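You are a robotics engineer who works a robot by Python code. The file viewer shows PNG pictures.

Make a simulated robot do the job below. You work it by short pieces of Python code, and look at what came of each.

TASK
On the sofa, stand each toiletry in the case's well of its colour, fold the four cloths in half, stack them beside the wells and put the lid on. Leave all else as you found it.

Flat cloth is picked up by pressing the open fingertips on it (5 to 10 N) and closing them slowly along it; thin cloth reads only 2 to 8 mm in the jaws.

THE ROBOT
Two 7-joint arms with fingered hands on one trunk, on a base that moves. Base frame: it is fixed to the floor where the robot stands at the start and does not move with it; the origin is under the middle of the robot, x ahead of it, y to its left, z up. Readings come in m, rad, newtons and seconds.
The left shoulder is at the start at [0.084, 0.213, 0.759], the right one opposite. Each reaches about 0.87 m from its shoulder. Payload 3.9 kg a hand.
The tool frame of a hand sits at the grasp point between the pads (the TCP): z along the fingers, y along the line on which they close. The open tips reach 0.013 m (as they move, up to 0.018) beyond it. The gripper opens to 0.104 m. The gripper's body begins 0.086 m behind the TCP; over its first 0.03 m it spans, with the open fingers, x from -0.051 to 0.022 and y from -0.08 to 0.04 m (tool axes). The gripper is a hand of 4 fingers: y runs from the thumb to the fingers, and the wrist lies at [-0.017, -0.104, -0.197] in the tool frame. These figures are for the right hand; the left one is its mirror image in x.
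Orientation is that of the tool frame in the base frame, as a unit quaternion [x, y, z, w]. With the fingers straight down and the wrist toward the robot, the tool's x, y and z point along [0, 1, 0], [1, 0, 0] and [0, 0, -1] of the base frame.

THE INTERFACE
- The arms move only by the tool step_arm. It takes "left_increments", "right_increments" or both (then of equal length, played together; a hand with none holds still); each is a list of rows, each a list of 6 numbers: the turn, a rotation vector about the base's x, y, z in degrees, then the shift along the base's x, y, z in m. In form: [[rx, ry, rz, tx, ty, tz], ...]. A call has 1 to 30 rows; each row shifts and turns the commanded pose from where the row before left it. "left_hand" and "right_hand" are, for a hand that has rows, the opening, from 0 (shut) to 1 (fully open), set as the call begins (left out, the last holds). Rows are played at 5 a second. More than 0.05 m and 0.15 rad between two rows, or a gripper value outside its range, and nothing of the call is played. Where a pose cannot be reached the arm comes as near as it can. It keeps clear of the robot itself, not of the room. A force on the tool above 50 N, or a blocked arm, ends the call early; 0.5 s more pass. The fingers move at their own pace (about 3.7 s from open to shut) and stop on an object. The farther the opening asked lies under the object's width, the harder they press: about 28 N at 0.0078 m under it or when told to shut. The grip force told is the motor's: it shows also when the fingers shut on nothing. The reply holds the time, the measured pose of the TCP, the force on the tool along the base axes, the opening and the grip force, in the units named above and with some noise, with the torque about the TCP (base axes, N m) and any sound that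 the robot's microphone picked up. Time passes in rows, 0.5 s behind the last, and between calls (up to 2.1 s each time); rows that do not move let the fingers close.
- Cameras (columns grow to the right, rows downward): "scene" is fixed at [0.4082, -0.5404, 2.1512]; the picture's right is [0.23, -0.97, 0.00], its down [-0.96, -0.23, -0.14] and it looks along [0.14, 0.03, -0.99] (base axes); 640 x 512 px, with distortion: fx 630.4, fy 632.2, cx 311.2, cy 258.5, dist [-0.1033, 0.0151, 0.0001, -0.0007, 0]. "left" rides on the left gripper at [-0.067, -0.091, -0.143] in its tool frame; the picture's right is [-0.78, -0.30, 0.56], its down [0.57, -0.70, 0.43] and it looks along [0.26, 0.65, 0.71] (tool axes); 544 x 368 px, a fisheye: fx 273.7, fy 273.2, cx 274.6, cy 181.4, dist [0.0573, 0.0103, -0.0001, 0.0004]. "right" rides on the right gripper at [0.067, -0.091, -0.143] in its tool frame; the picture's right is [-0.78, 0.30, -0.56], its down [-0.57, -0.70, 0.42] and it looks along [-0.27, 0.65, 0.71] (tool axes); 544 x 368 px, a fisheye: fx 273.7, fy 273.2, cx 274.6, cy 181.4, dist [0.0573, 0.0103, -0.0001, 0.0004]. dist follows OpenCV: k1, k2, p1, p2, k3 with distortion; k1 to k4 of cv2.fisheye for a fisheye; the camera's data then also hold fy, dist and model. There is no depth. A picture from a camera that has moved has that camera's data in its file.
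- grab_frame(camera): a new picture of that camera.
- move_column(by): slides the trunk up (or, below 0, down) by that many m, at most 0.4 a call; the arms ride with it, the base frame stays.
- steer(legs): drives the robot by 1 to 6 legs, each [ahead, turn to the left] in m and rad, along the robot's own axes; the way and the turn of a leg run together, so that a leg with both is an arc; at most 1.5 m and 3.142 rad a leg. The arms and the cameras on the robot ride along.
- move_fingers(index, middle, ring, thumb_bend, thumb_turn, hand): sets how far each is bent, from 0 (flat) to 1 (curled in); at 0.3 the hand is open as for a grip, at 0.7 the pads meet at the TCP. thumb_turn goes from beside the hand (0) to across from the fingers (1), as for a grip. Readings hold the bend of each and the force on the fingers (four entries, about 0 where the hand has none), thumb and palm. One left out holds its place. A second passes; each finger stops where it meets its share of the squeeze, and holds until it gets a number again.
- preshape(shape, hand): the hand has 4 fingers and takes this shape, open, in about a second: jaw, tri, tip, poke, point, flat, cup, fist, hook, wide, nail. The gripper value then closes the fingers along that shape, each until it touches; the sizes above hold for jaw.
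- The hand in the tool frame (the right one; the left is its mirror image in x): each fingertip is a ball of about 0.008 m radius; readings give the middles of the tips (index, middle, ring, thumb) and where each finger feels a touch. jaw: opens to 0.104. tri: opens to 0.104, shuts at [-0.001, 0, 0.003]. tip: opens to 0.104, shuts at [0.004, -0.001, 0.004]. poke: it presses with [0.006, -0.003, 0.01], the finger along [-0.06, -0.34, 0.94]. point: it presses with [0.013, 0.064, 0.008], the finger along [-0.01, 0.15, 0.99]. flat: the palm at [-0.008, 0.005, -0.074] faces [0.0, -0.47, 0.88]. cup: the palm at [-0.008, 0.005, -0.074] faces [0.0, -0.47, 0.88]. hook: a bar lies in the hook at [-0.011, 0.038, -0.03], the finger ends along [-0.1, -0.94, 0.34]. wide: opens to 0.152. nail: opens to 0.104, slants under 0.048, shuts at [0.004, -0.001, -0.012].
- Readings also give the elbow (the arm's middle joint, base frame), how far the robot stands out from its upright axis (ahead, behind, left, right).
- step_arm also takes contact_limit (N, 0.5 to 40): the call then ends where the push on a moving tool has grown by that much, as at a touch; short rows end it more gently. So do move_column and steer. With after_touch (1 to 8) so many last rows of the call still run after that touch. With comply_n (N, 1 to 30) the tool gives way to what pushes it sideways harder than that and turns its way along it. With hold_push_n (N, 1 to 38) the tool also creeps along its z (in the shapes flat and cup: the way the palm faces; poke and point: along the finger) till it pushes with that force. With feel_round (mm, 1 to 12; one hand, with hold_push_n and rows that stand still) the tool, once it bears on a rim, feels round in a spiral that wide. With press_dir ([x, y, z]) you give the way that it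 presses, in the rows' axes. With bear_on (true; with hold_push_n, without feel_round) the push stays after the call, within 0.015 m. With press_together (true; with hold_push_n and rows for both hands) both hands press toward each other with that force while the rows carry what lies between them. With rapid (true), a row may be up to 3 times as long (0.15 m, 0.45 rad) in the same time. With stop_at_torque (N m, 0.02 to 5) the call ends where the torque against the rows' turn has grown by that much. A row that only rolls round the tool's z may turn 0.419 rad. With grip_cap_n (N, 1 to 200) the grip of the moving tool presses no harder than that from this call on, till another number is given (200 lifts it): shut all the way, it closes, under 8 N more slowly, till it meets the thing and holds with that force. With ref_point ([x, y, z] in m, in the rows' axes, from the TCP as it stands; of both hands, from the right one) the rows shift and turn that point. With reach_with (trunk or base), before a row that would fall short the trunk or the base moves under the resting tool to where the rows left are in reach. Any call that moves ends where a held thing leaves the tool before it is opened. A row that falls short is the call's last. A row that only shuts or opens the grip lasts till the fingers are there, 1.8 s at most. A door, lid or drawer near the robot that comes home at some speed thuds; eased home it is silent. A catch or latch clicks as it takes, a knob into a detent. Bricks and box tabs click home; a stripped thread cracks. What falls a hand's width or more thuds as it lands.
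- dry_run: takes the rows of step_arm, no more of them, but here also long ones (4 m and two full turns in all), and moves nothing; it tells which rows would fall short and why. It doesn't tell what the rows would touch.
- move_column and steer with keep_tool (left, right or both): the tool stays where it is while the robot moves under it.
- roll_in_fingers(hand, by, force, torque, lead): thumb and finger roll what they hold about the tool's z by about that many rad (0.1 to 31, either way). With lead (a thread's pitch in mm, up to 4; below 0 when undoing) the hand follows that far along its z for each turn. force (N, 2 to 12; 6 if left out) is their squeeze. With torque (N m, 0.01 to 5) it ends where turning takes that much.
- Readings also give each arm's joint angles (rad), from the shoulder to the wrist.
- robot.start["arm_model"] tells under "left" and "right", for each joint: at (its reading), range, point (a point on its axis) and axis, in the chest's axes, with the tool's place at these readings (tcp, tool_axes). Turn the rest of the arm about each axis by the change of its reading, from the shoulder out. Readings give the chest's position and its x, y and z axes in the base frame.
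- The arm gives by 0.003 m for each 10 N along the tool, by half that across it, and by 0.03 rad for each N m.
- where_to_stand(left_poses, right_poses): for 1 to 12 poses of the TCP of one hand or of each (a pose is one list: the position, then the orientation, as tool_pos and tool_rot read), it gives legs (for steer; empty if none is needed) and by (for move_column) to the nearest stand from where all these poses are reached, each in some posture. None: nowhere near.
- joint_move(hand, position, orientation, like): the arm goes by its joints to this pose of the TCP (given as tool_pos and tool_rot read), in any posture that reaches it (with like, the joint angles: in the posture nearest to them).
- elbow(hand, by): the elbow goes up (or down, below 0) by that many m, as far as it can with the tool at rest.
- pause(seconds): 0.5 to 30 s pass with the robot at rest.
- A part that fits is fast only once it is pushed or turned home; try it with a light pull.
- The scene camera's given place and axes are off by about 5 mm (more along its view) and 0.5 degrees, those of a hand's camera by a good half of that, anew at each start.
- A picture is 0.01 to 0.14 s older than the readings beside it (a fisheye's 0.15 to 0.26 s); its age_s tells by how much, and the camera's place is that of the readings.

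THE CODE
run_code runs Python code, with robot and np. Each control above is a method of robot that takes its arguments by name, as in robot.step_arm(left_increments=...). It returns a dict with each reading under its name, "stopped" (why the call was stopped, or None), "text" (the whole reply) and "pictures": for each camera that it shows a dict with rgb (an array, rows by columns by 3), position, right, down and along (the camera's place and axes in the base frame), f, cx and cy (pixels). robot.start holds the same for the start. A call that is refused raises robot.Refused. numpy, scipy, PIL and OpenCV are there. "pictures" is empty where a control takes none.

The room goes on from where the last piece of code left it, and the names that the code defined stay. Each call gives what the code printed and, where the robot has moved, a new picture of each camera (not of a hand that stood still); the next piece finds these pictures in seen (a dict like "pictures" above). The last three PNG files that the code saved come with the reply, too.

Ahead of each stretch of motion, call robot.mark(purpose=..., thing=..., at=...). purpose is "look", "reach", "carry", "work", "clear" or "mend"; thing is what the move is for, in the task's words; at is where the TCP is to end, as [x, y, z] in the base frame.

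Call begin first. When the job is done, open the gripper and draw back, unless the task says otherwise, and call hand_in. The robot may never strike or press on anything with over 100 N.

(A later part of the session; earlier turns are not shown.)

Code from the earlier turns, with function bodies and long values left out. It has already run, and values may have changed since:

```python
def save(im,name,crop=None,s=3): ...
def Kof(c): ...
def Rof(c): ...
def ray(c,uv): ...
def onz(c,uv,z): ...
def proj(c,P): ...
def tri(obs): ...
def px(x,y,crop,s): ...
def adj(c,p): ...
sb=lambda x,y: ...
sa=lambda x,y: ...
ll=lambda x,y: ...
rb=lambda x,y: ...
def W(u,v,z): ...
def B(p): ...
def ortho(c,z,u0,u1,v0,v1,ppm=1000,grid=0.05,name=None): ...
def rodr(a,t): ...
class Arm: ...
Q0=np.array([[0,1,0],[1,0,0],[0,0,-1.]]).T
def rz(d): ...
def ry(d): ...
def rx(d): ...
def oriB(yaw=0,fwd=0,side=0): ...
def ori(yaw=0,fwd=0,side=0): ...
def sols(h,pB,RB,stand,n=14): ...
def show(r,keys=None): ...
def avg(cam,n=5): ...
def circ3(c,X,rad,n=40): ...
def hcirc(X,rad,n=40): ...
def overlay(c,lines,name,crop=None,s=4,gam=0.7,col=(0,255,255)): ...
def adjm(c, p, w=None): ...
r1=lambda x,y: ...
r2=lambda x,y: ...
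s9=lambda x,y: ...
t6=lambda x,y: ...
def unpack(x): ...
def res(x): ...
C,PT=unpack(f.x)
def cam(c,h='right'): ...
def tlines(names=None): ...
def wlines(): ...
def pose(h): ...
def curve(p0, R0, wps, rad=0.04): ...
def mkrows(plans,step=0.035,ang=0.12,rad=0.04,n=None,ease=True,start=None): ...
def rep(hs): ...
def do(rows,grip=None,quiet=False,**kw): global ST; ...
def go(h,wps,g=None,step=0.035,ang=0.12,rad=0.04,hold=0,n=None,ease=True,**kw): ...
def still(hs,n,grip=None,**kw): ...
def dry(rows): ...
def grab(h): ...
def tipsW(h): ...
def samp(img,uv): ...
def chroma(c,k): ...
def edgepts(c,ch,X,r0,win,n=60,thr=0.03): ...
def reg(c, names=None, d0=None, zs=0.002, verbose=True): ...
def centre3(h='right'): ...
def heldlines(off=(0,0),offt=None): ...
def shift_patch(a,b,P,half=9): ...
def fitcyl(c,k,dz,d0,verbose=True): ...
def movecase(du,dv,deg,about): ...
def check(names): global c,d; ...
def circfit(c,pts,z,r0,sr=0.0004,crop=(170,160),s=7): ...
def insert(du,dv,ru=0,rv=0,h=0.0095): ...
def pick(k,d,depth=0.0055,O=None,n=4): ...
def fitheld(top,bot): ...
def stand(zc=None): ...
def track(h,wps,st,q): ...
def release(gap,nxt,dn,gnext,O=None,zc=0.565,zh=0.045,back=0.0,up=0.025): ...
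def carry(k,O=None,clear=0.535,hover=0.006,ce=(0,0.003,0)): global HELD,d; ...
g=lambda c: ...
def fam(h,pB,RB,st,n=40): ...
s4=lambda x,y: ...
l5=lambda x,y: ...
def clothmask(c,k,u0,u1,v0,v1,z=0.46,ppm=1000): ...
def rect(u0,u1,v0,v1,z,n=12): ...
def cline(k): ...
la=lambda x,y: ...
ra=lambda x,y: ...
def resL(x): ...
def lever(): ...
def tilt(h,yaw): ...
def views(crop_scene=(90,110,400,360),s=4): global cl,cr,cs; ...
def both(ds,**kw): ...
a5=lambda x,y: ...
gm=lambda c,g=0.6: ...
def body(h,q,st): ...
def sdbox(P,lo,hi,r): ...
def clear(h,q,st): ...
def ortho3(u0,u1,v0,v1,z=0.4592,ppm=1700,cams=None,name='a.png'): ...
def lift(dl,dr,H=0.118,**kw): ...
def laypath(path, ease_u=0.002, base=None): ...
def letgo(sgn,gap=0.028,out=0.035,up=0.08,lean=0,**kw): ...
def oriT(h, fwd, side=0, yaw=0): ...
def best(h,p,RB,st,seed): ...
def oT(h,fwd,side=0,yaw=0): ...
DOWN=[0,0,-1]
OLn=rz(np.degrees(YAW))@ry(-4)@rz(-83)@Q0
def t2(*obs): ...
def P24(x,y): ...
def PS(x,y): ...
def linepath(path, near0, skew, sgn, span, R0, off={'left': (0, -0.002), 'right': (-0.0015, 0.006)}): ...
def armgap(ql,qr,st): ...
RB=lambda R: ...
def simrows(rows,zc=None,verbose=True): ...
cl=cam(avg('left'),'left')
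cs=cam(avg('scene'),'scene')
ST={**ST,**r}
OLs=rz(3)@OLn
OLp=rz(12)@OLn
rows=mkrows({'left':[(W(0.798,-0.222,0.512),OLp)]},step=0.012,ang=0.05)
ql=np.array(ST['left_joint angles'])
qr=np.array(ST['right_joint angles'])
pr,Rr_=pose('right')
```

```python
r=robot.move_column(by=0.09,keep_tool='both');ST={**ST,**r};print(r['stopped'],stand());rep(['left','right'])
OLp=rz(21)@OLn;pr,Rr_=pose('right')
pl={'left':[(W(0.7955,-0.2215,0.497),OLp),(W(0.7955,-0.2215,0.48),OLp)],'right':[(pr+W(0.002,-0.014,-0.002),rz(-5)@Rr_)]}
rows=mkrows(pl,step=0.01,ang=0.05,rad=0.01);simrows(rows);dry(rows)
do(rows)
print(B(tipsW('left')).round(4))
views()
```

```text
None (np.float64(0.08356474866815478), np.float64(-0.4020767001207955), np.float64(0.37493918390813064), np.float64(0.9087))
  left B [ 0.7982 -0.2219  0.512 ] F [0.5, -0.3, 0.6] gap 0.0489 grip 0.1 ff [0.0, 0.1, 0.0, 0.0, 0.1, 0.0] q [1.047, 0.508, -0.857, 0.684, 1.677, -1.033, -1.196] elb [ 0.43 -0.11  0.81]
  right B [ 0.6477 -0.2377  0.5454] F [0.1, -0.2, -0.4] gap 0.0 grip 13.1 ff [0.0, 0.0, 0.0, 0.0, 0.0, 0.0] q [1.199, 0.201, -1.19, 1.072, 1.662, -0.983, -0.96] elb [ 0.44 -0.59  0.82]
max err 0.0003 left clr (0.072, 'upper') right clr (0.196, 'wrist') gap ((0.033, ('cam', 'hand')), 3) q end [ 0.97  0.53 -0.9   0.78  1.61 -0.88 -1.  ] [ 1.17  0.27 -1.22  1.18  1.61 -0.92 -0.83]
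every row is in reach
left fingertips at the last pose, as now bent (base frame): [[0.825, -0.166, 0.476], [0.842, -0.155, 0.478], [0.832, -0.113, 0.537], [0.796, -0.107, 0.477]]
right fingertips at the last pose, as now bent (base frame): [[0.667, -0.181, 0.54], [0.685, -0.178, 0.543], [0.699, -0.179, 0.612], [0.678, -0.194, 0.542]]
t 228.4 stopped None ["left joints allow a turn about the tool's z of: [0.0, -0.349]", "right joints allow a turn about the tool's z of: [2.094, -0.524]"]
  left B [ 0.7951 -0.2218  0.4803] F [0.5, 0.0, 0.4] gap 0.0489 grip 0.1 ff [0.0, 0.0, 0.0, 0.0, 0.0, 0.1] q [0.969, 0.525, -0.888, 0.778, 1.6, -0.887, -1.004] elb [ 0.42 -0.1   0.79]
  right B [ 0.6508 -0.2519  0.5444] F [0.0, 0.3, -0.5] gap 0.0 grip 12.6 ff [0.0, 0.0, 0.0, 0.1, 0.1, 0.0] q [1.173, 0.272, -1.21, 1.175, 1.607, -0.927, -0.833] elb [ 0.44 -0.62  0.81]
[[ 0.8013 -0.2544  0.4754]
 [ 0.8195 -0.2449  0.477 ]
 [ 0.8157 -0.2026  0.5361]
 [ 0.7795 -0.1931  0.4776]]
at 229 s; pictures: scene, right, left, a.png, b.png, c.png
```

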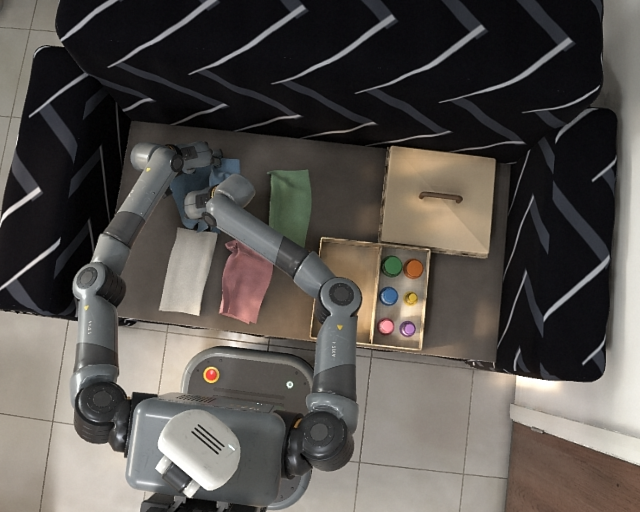

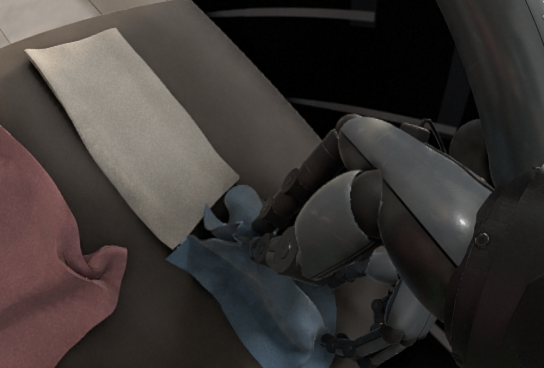

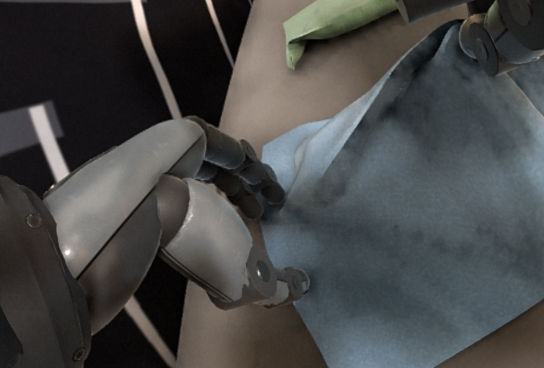

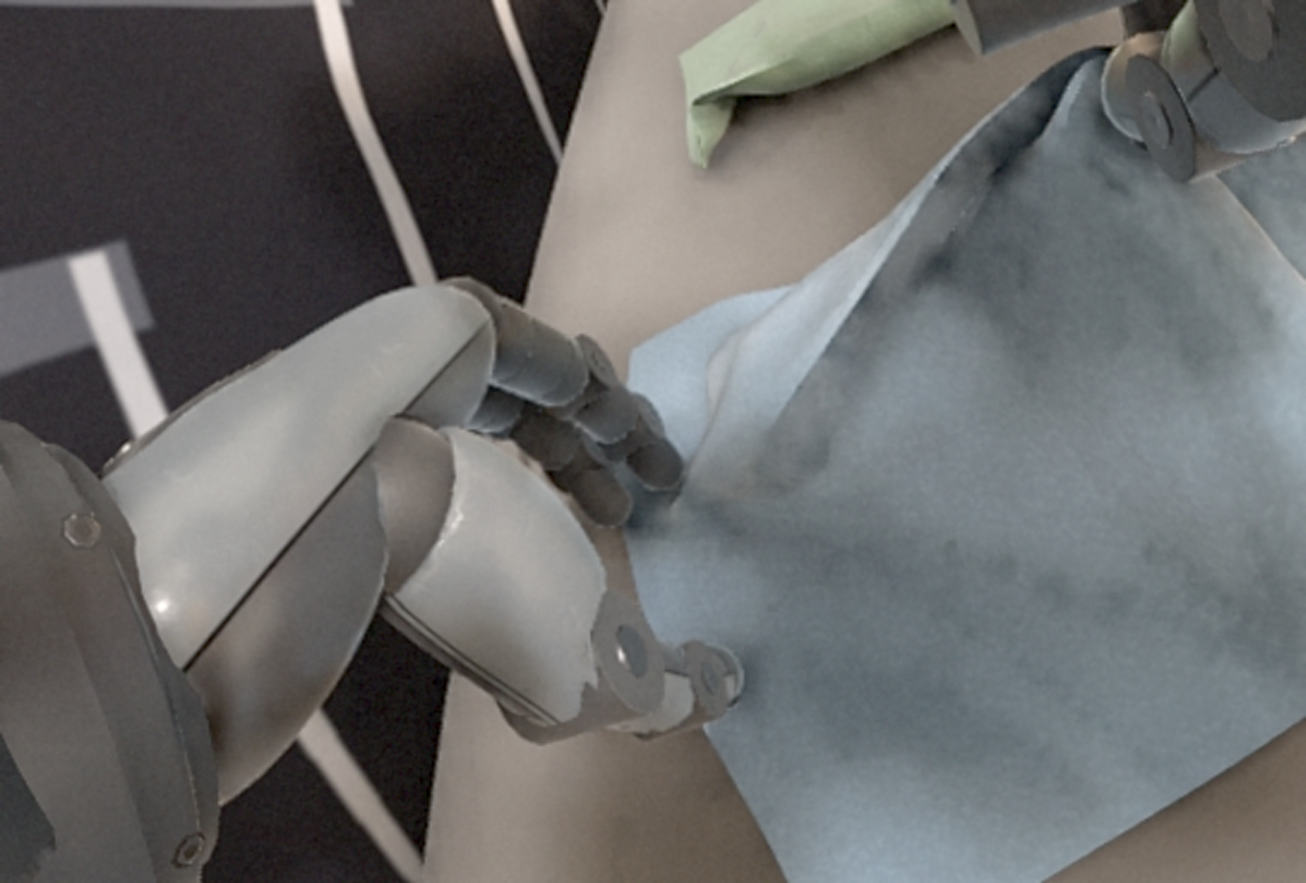

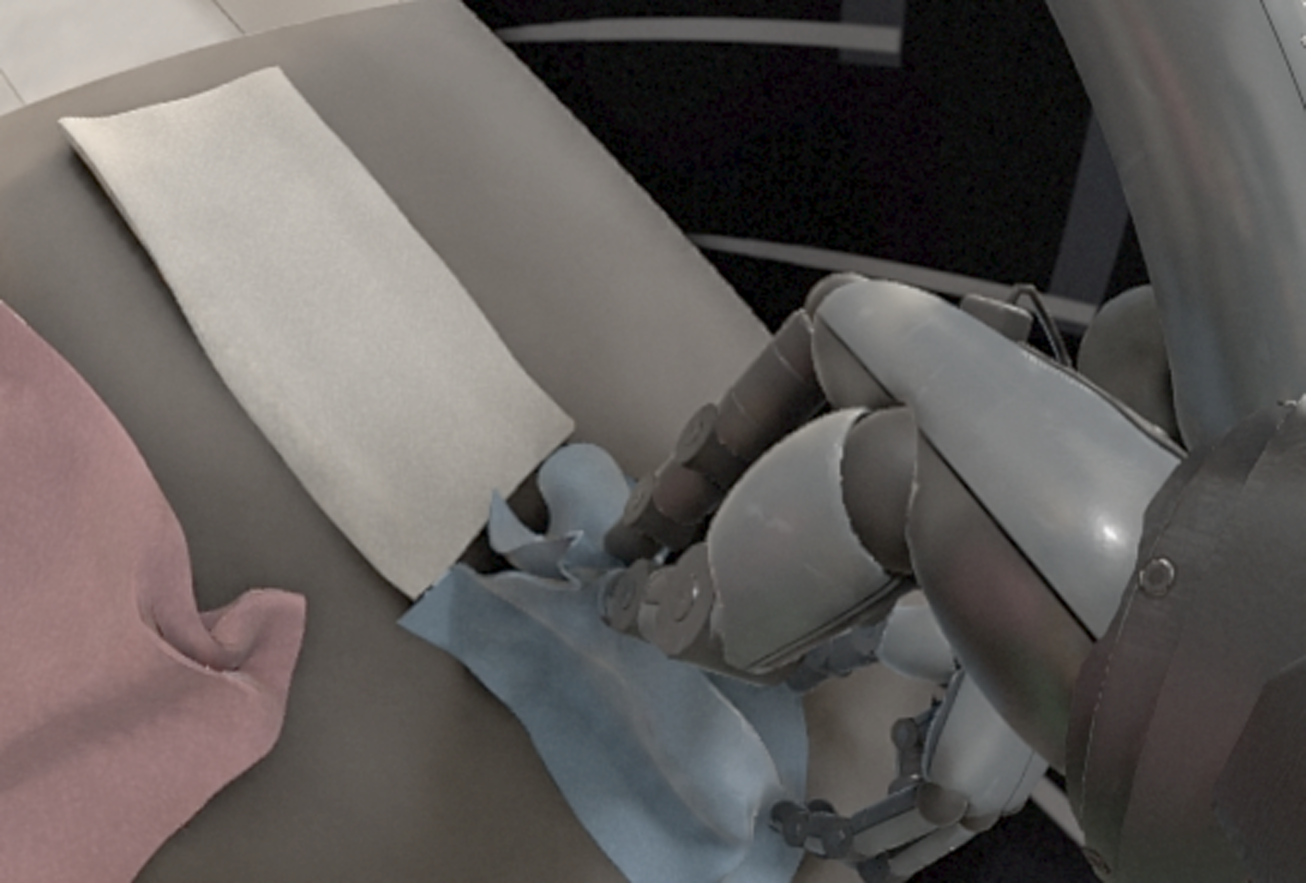

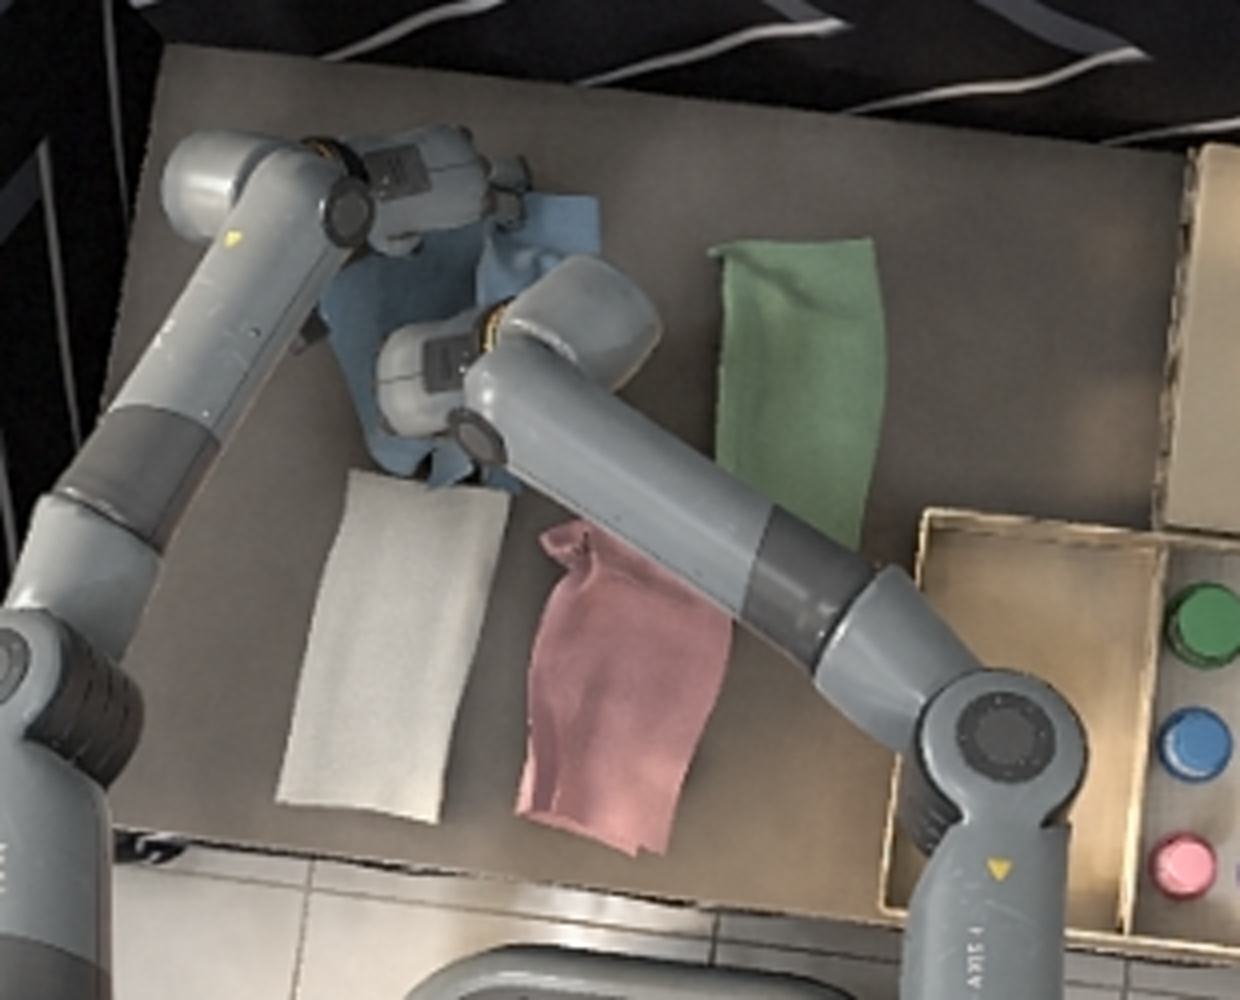

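```python
still(['left'],5,hold_push_n=6,press_dir=DOWN);lever()
print(B(tipsW('left')).round(4))
still(['left'],10,{'left':0},hold_push_n=6,grip_cap_n=13,press_dir=DOWN);lever()
print(B(tipsW('left')).round(4));rep(['right'])
views()
```

```text
t 229.8 stopped None ["left joints allow a turn about the tool's z of: [0.0, -0.349]"]
  left B [ 0.7956 -0.2226  0.4762] F [-1.8, -0.5, 5.5] gap 0.0491 grip 0.1 ff [0.1, 0.1, 0.0, 0.0, 0.0, 0.1] q [0.976, 0.503, -0.881, 0.733, 1.607, -0.887, -1.033] elb [ 0.42 -0.1   0.79]
lever v,u,Fz {'left': (0.006, -0.019, 5.5), 'right': (-0.019, 0.041, -0.7)}
[[ 0.8018 -0.2552  0.4714]
 [ 0.82   -0.2457  0.4729]
 [ 0.8162 -0.2034  0.5319]
 [ 0.7798 -0.1919  0.4731]]
t 234.2 stopped None ["left joints allow a turn about the tool's z of: [0.0, -0.349]"]
  left B [ 0.7963 -0.2218  0.4765] F [1.3, 0.6, 6.1] gap 0.0 grip 12.6 ff [0.0, 0.0, 0.1, 0.1, 0.0, 0.1] q [0.974, 0.504, -0.88, 0.738, 1.602, -0.883, -1.031] elb [ 0.42 -0.1   0.79]
lever v,u,Fz {'left': (0.011, 0.001, 6.1), 'right': (-0.004, 0.037, -0.8)}
[[ 0.7943 -0.2328  0.4732]
 [ 0.8081 -0.2196  0.4728]
 [ 0.815  -0.2043  0.5434]
 [ 0.7928 -0.2139  0.4741]]
  right B [ 0.6499 -0.2518  0.5454] F [0.3, 0.4, -0.8] gap 0.0 grip 12.7 ff [0.2, 0.0, 0.0, 0.0, 0.1, 0.0] q [1.173, 0.274, -1.21, 1.176, 1.607, -0.929, -0.831] elb [ 0.44 -0.62  0.81]
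at 234 s; pictures: scene, left, a.png, b.png, c.png
```

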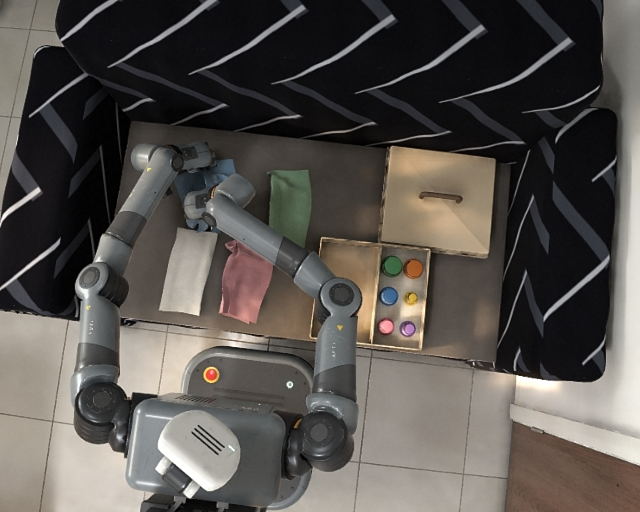

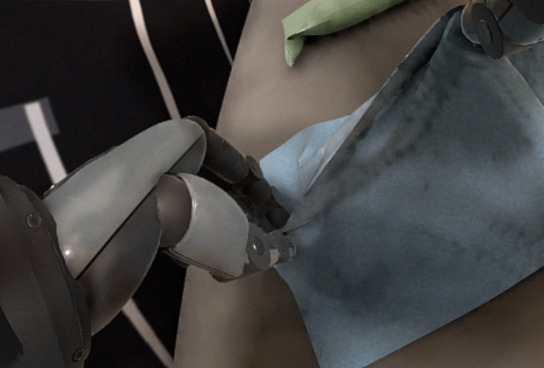

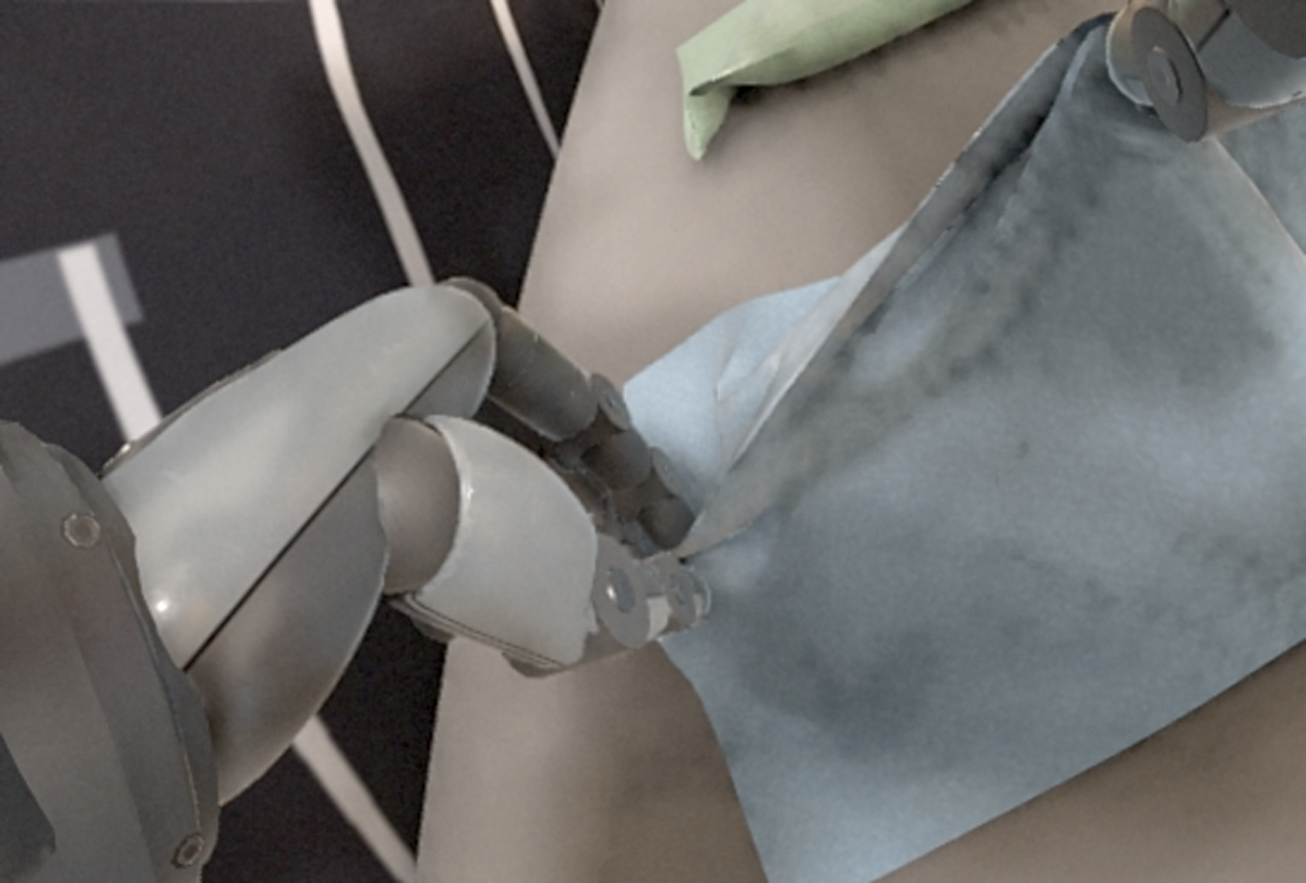

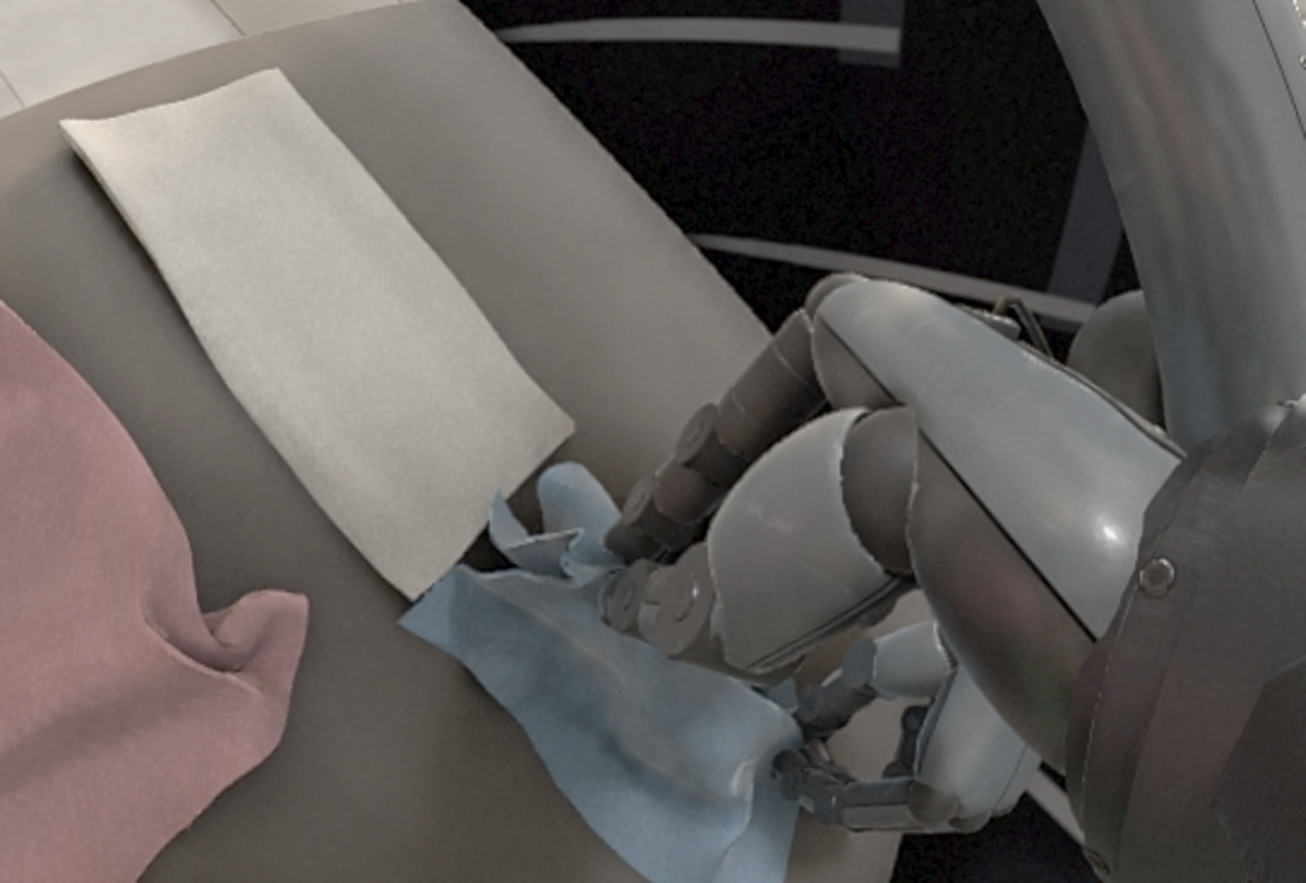

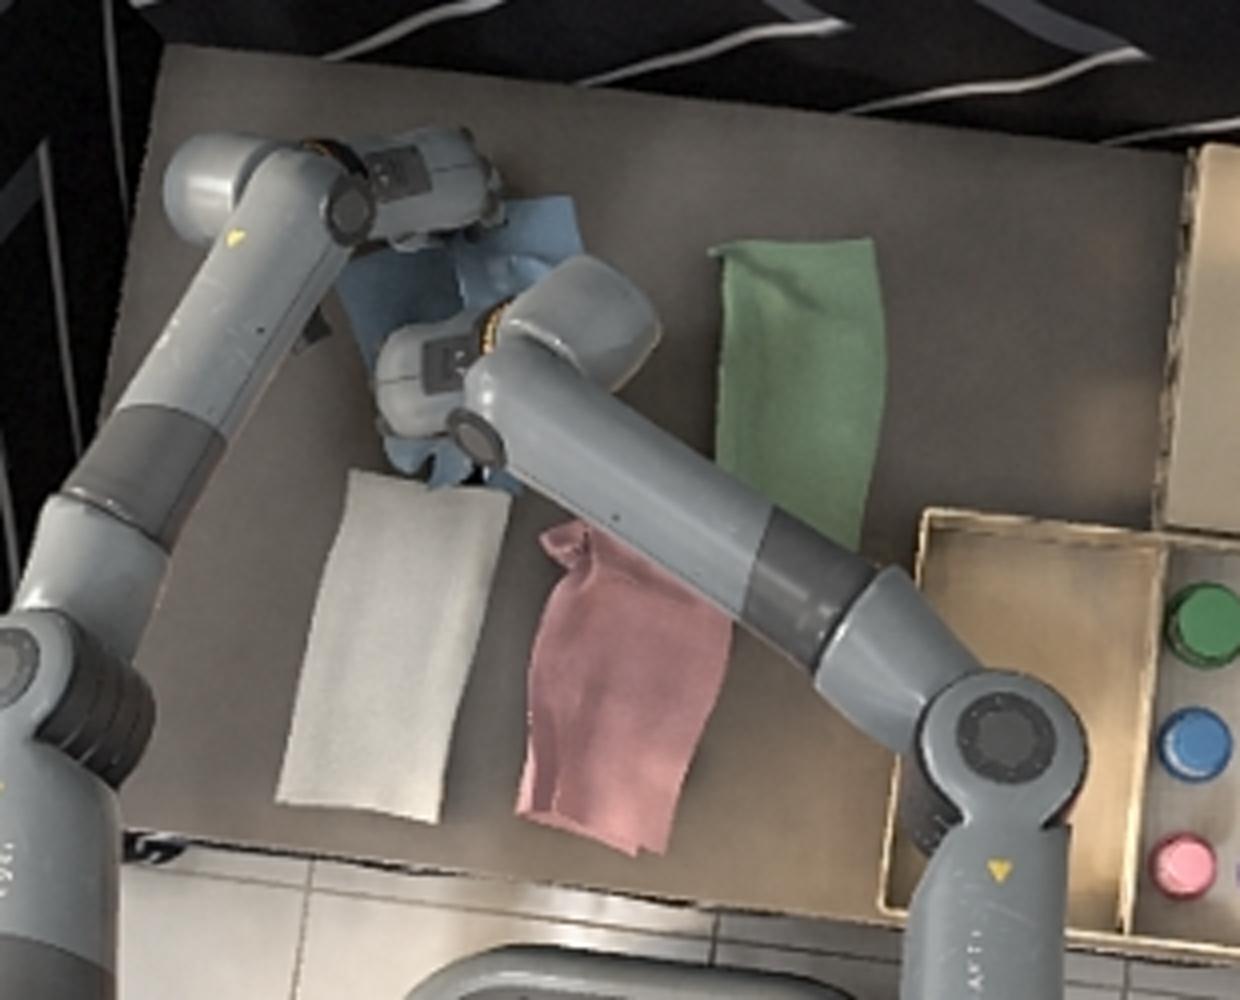

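```python
pl_,Rl_=pose('left');pr,Rr_=pose('right')
robot.mark(purpose="work",thing="blue cloth",at=list(map(float,W(0.805,-0.225,0.62))))
do({'left':[[0,0,0,0,0,z] for z in(0.003,0.006,0.009)]},quiet=True)
pl={'left':[(W(0.803,-0.223,0.52),rz(-2)@Rl_),(W(0.808,-0.226,0.555),rz(-6)@Rl_)],'right':[(pr+W(-0.004,-0.001,0.008),rz(-3)@Rr_)]}
rows=mkrows(pl,step=0.014,ang=0.05,rad=0.01);simrows(rows)
do(rows)
views()
```

```text
max err 0.0003 left clr (0.07, 'hand') right clr (0.204, 'wrist') gap ((0.04, ('cam', 'hand')), 0) q end [ 1.06  0.58 -0.85  0.83  1.63 -1.04 -1.03] [ 1.17  0.32 -1.23  1.27  1.56 -0.9  -0.71]
t 236.8 stopped None ["left joints allow a turn about the tool's z of: [0.0, -1.222]", "right joints allow a turn about the tool's z of: [2.443, -0.524]"]
  left B [ 0.808  -0.2259  0.5548] F [-0.2, -0.1, 0.3] gap 0.0 grip 12.4 ff [0.1, 0.0, 0.0, 0.1, 0.1, 0.0] q [1.054, 0.574, -0.838, 0.829, 1.614, -1.049, -1.023] elb [ 0.43 -0.09  0.82]
  right B [ 0.646  -0.2525  0.553 ] F [0.3, 0.1, -0.3] gap 0.0 grip 13.3 ff [0.0, 0.0, 0.0, 0.1, 0.0, 0.0] q [1.171, 0.314, -1.223, 1.258, 1.562, -0.904, -0.721] elb [ 0.44 -0.63  0.82]
at 237 s; pictures: scene, right, left, a.png, b.png, c.png
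```

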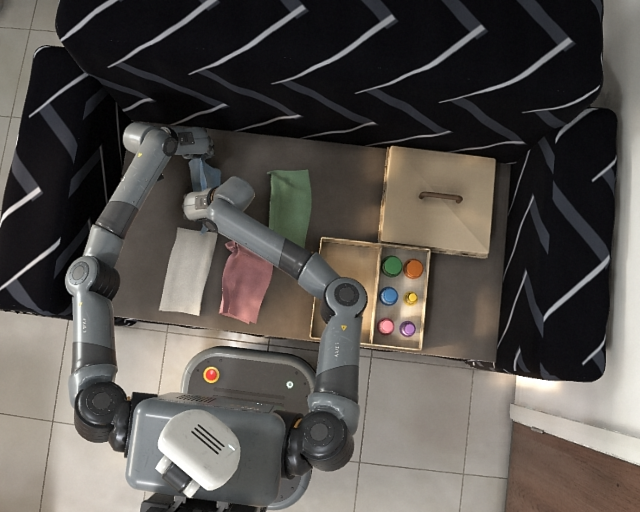

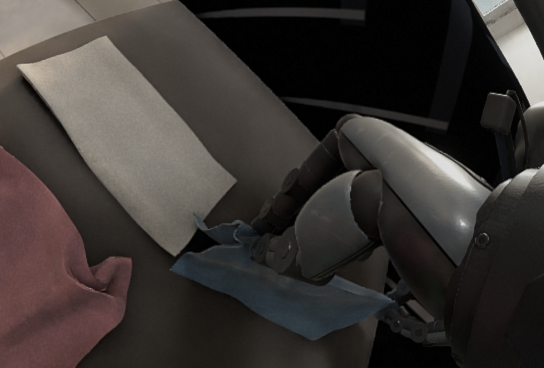

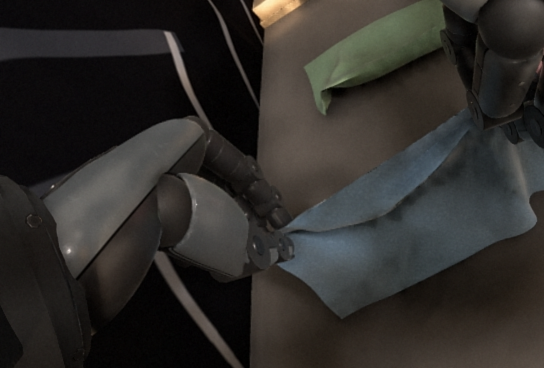

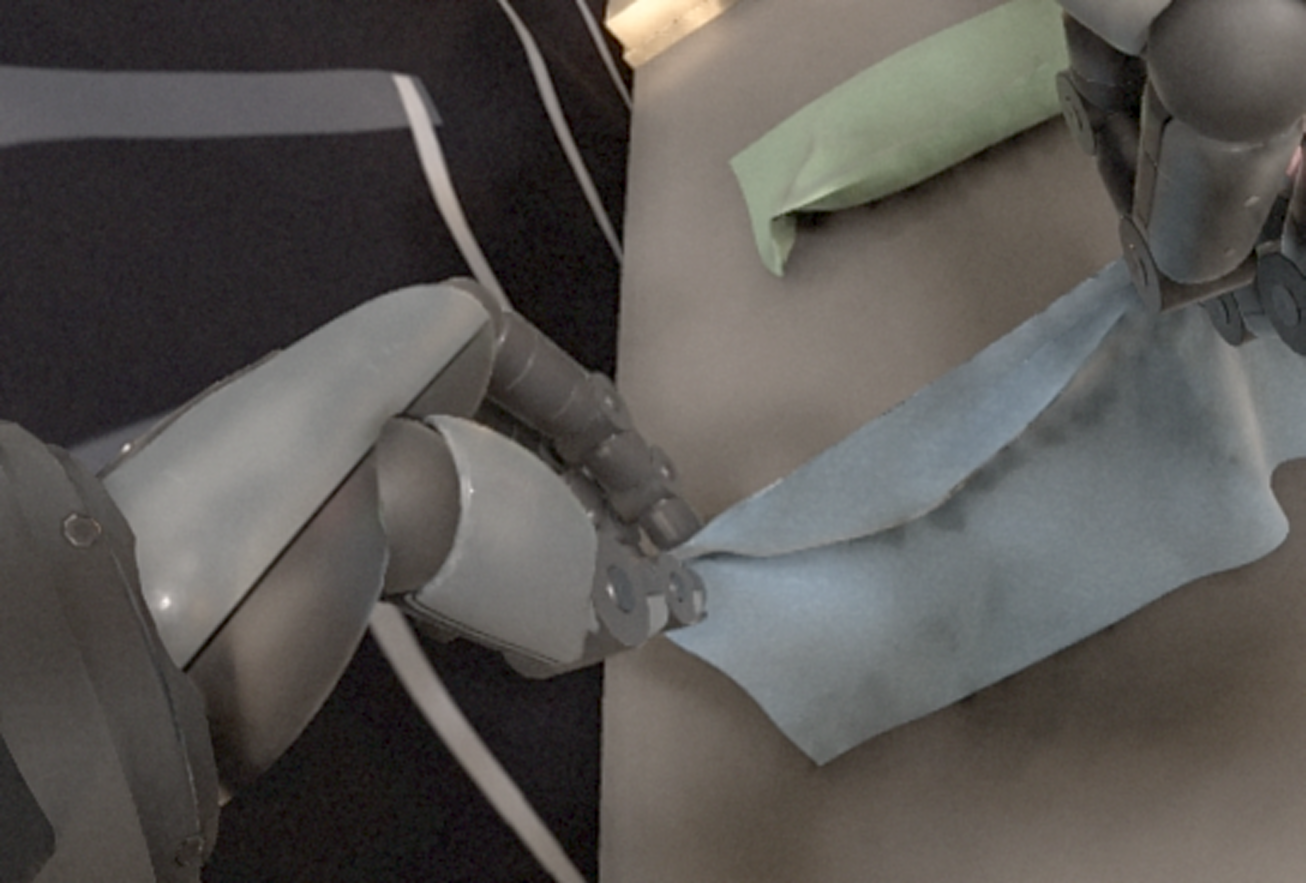

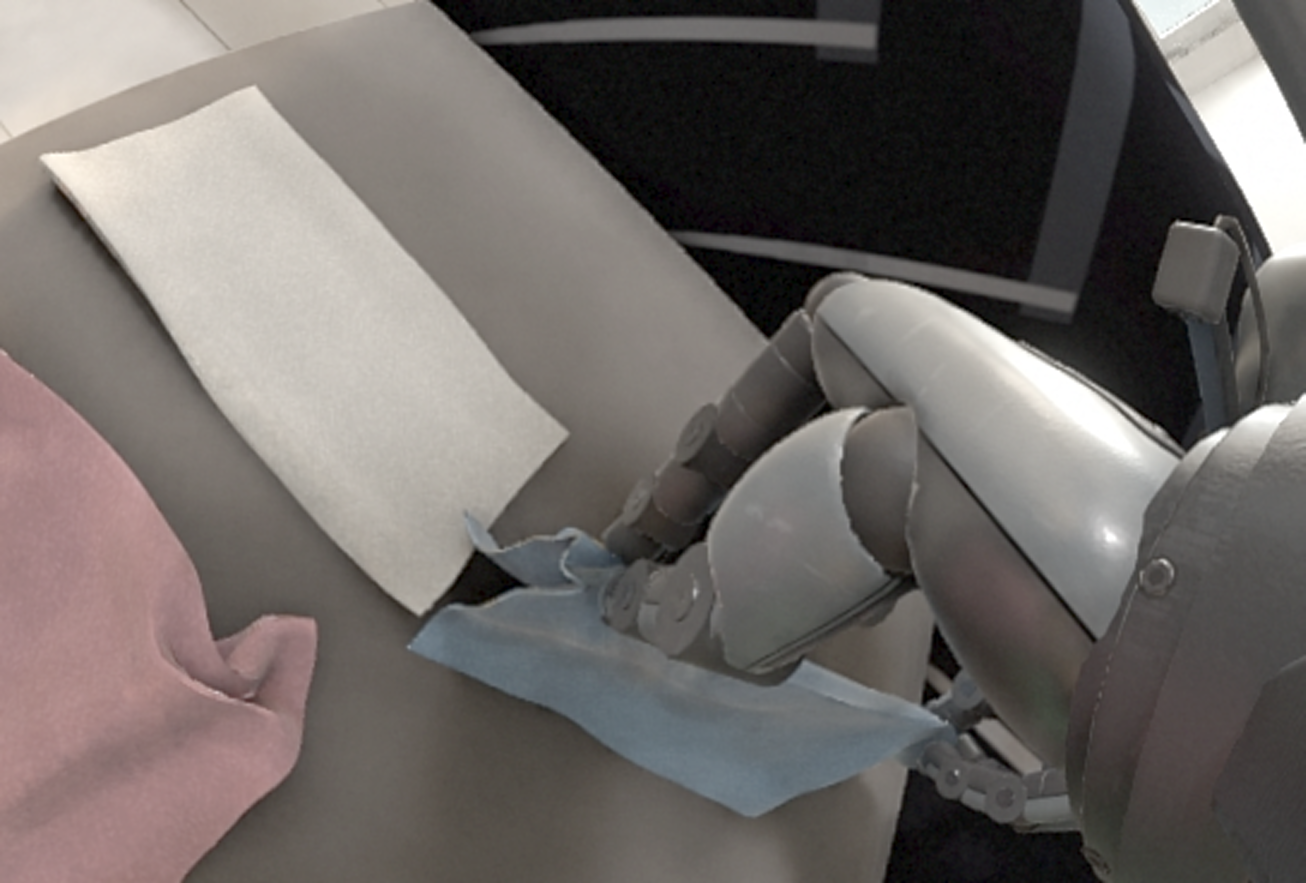

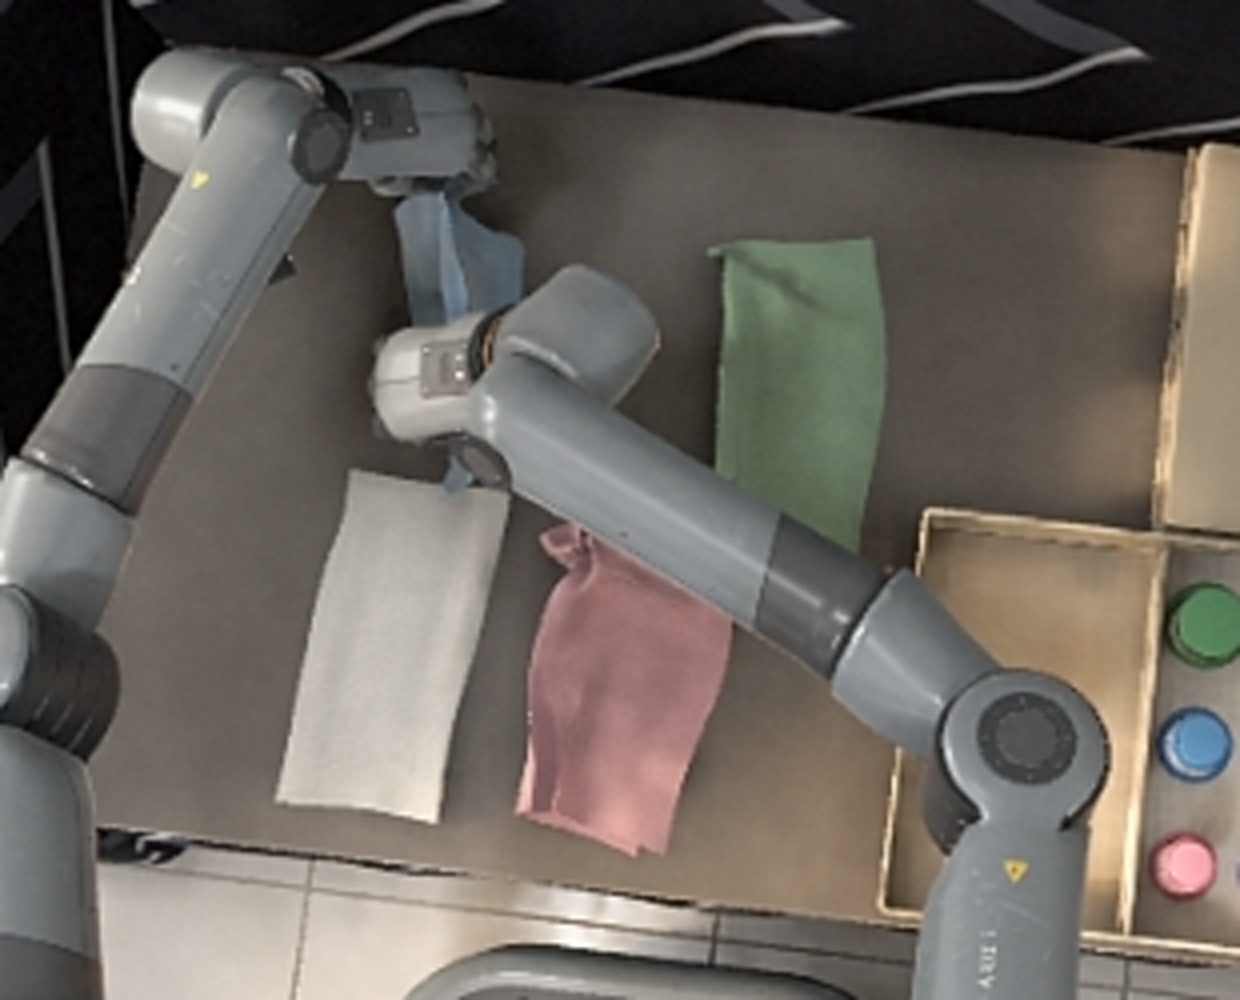

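```python
def toolplane(c,h,uv,x):
    p,Rm=pose(h);o=Rm.T@(np.array(c['position'])-p);d=Rm.T@np.ravel(ray(c,np.array([uv],float)));t=(x-o[0])/d[0];return (o+t*d).round(4)
print(np.array(ST['left_fingertips']).round(4))
for n,uv,x in[('tip outer',(700,620),-0.004),('IP disc',(685,592),-0.011),('IP low',(672,628),-0.004),('MCP disc',(618,595),-0.014),('MCP low',(630,645),-0.012),('shell low',(560,668),-0.005),('shell low2',(535,676),0.0),('shell back',(430,610),-0.005)]:
    print(n,toolplane(cl,'left',P24(*uv),x))
for n,uv,x in[('idx DIP',(660,462),-0.018),('idx PIP',(607,397),-0.02),('idx PIP out',(600,375),-0.012),('knuckle',(500,310),-0.014),('knuckle top',(460,280),-0.014)]:
    print(n,toolplane(cl,'left',P24(*uv),x))
print({k:B(v).round(4).tolist() for k,v in PT.items()})
```

```text
[[-0.0071  0.0088  0.0029]
 [ 0.0112  0.0035  0.0046]
 [ 0.0294 -0.006  -0.065 ]
 [ 0.0003 -0.0082  0.0031]]
tip outer [-0.004  -0.019   0.0038]
IP disc [-0.011  -0.0199 -0.0146]
IP low [-0.004  -0.0253 -0.013 ]
MCP disc [-0.014  -0.0325 -0.0494]
MCP low [-0.012  -0.0412 -0.0471]
shell low [-0.005  -0.0445 -0.059 ]
shell low2 [ 0.     -0.0438 -0.0597]
shell back [-0.005  -0.0409 -0.0853]
idx DIP [-0.018   0.0149 -0.0164]
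idx PIP [-0.02    0.0231 -0.038 ]
idx PIP out [-0.012   0.0525 -0.0198]
knuckle [-0.014   0.04   -0.0654]
knuckle top [-0.014   0.0396 -0.0784]
{'pinkFL': [0.6184, -0.2978, 0.4592], 'pinkFR': [0.6154, -0.5259, 0.4592], 'pinkNR': [0.3845, -0.5206, 0.4592], 'pinkNL': [0.3876, -0.2926, 0.4592], 'greyFR': [0.6134, -0.2608, 0.4592], 'greyNR': [0.3825, -0.2565, 0.4592], 'greyFL': [0.616, -0.0335, 0.4592], 'greenNL': [0.6586, -0.291, 0.4592], 'greenNR': [0.6539, -0.5177, 0.4592], 'greenFR': [0.8853, -0.5231, 0.4592], 'greenFL': [0.888, -0.2954, 0.4592], 'blueNR': [0.6533, -0.254, 0.4592], 'blueFR': [0.8825, -0.2583, 0.4592], 'blueFL': [0.8867, -0.0309, 0.4592], 'blueNL': [0.6562, -0.0261, 0.4592], 'boardNR': [0.3672, -1.0676, 0.4572], 'boardFL': [0.9086, 0.0139, 0.4572], 'wgreen': [0.5839, -0.7582, 0.4825], 'worange': [0.5849, -0.8164, 0.4825], 'wblue': [0.504, -0.7595, 0.4825], 'wyellow': [0.5051, -0.8177, 0.4825], 'wpink': [0.4239, -0.7609, 0.4825], 'wpurple': [0.4247, -0.8188, 0.4825], 'caseFL': [0.6327, -0.5639, 0.5178], 'caseNL': [0.3696, -0.5689, 0.518], 'caseNR': [0.3759, -0.8553, 0.5176], 'lidFL': [0.9083, -0.7197, 0.5066], 'lidFR': [0.91, -1.0079, 0.503], 'caseFR': [0.6358, -0.8503, 0.5177], 'tgreen': [0.5678, -0.9002, 0.5088], 'tblue': [0.4813, -0.9174, 0.5288], 'tpink': [0.4049, -0.9008, 0.5255], 'torange': [0.5698, -0.9997, 0.5006], 'hfootR': [0.7776, -0.9138, 0.5102]}
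at 237 s; pictures: none, as the robot has not moved
```

```python
OFF={'left':np.array([0,-0.002,0.003]),'right':np.array([-0.0015,0.005,-0.001])}
def pairnow():
    a=B(pose('right')[0])-OFF['right'];b=B(pose('left')[0])-OFF['left'];d=b-a
    return (a+b)/2,np.degrees(np.arctan2(d[1],d[0])),np.linalg.norm(d)
def pairpath(wps,span,R0):
    # wps: (mid u, mid v, z, skew, lean (+: fingers point left), extra fwd tilt of the near hand)
    plans={'left':[],'right':[]}
    for u,v,z,sk,lean,ft in wps:
        a=np.array([np.cos(np.radians(sk)),np.sin(np.radians(sk)),0])
        for h,s in(('left',1),('right',-1)):
            p=np.array([u,v,z])+s*a*span/2+OFF[h]
            plans[h].append((W(*p),rz(6.2+sk)@rx(lean)@(ry(-ft) if h=='right' else np.eye(3))@R0[h]))
    return plans
m,sk,span=pairnow();print(m,sk,span)
R0b={h:rz(-sk)@RB(pose(h)[1]) for h in('left','right')}
wps=[(0.728,-0.245,0.60,sk,0,0),(0.70,-0.29,0.64,10,0,-1),(0.59,-0.56,0.645,3,0,-4),(0.52,-0.68,0.645,0,0,-5),(0.503,-0.705,0.645,0,0,-5)]
pl=pairpath(wps,span+0.002,R0b)
rows=mkrows(pl,step=0.028,ang=0.08,rad=0.05);print(len(rows['left']));simrows(rows);dry(rows)
```

```text
[ 0.7278 -0.2407  0.5529] 11.841505072105148 0.16403185683986757
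23
max err 0.0001 left clr (0.069, 'hand') right clr (0.209, 'upper') gap ((0.069, ('cam', 'hand')), 19) q end [ 1.31 -0.02 -1.18  1.22  1.11 -0.96  0.03] [ 0.62  2.12 -0.95  2.38  2.53 -0.81 -1.43]
every row is in reach
left fingertips at the last pose, as now bent (base frame): [[0.655, -0.651, 0.645], [0.671, -0.64, 0.644], [0.682, -0.627, 0.714], [0.658, -0.632, 0.645]]
right fingertips at the last pose, as now bent (base frame): [[0.484, -0.65, 0.64], [0.502, -0.652, 0.641], [0.523, -0.656, 0.708], [0.492, -0.665, 0.641]]
at 237 s; pictures: scene
```

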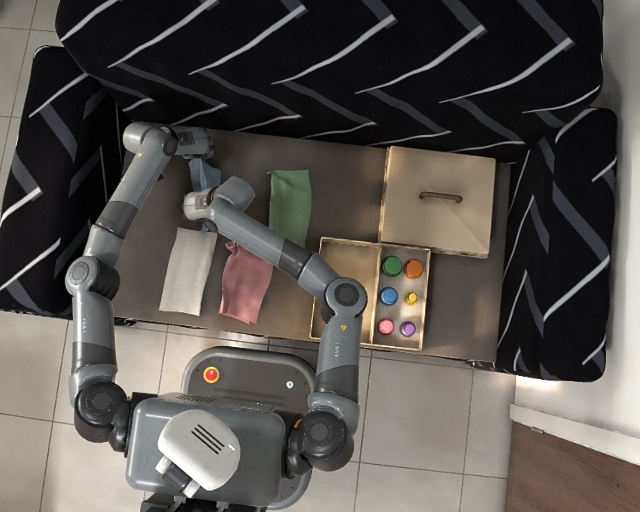

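```python
pl=pairpath([(0.728,-0.243,0.595,sk,0,0),(0.715,-0.265,0.635,11,0,-0.5)],span+0.0015,R0b)
do(mkrows(pl,step=0.018,ang=0.08,rad=0.03))
views()
```

```text
t 238.9 stopped None ["left joints allow a turn about the tool's z of: [0.349, -1.222]", "right joints allow a turn about the tool's z of: [2.618, -1.047]"]
  left B [ 0.7967 -0.2519  0.6386] F [-0.5, -0.2, 0.1] gap 0.0 grip 13.1 ff [0.0, 0.1, 0.1, 0.0, 0.1, 0.0] q [1.087, 0.712, -0.848, 1.133, 1.595, -1.112, -0.789] elb [ 0.42 -0.06  0.84]
  right B [ 0.6322 -0.2763  0.6342] F [0.9, 0.6, -0.7] gap 0.0 grip 13.6 ff [0.0, 0.0, 0.0, 0.0, 0.0, 0.0] q [1.229, 0.499, -1.168, 1.529, 1.578, -0.983, -0.552] elb [ 0.45 -0.67  0.85]
at 240 s; pictures: scene, right, left, a.png, b.png, c.png
```

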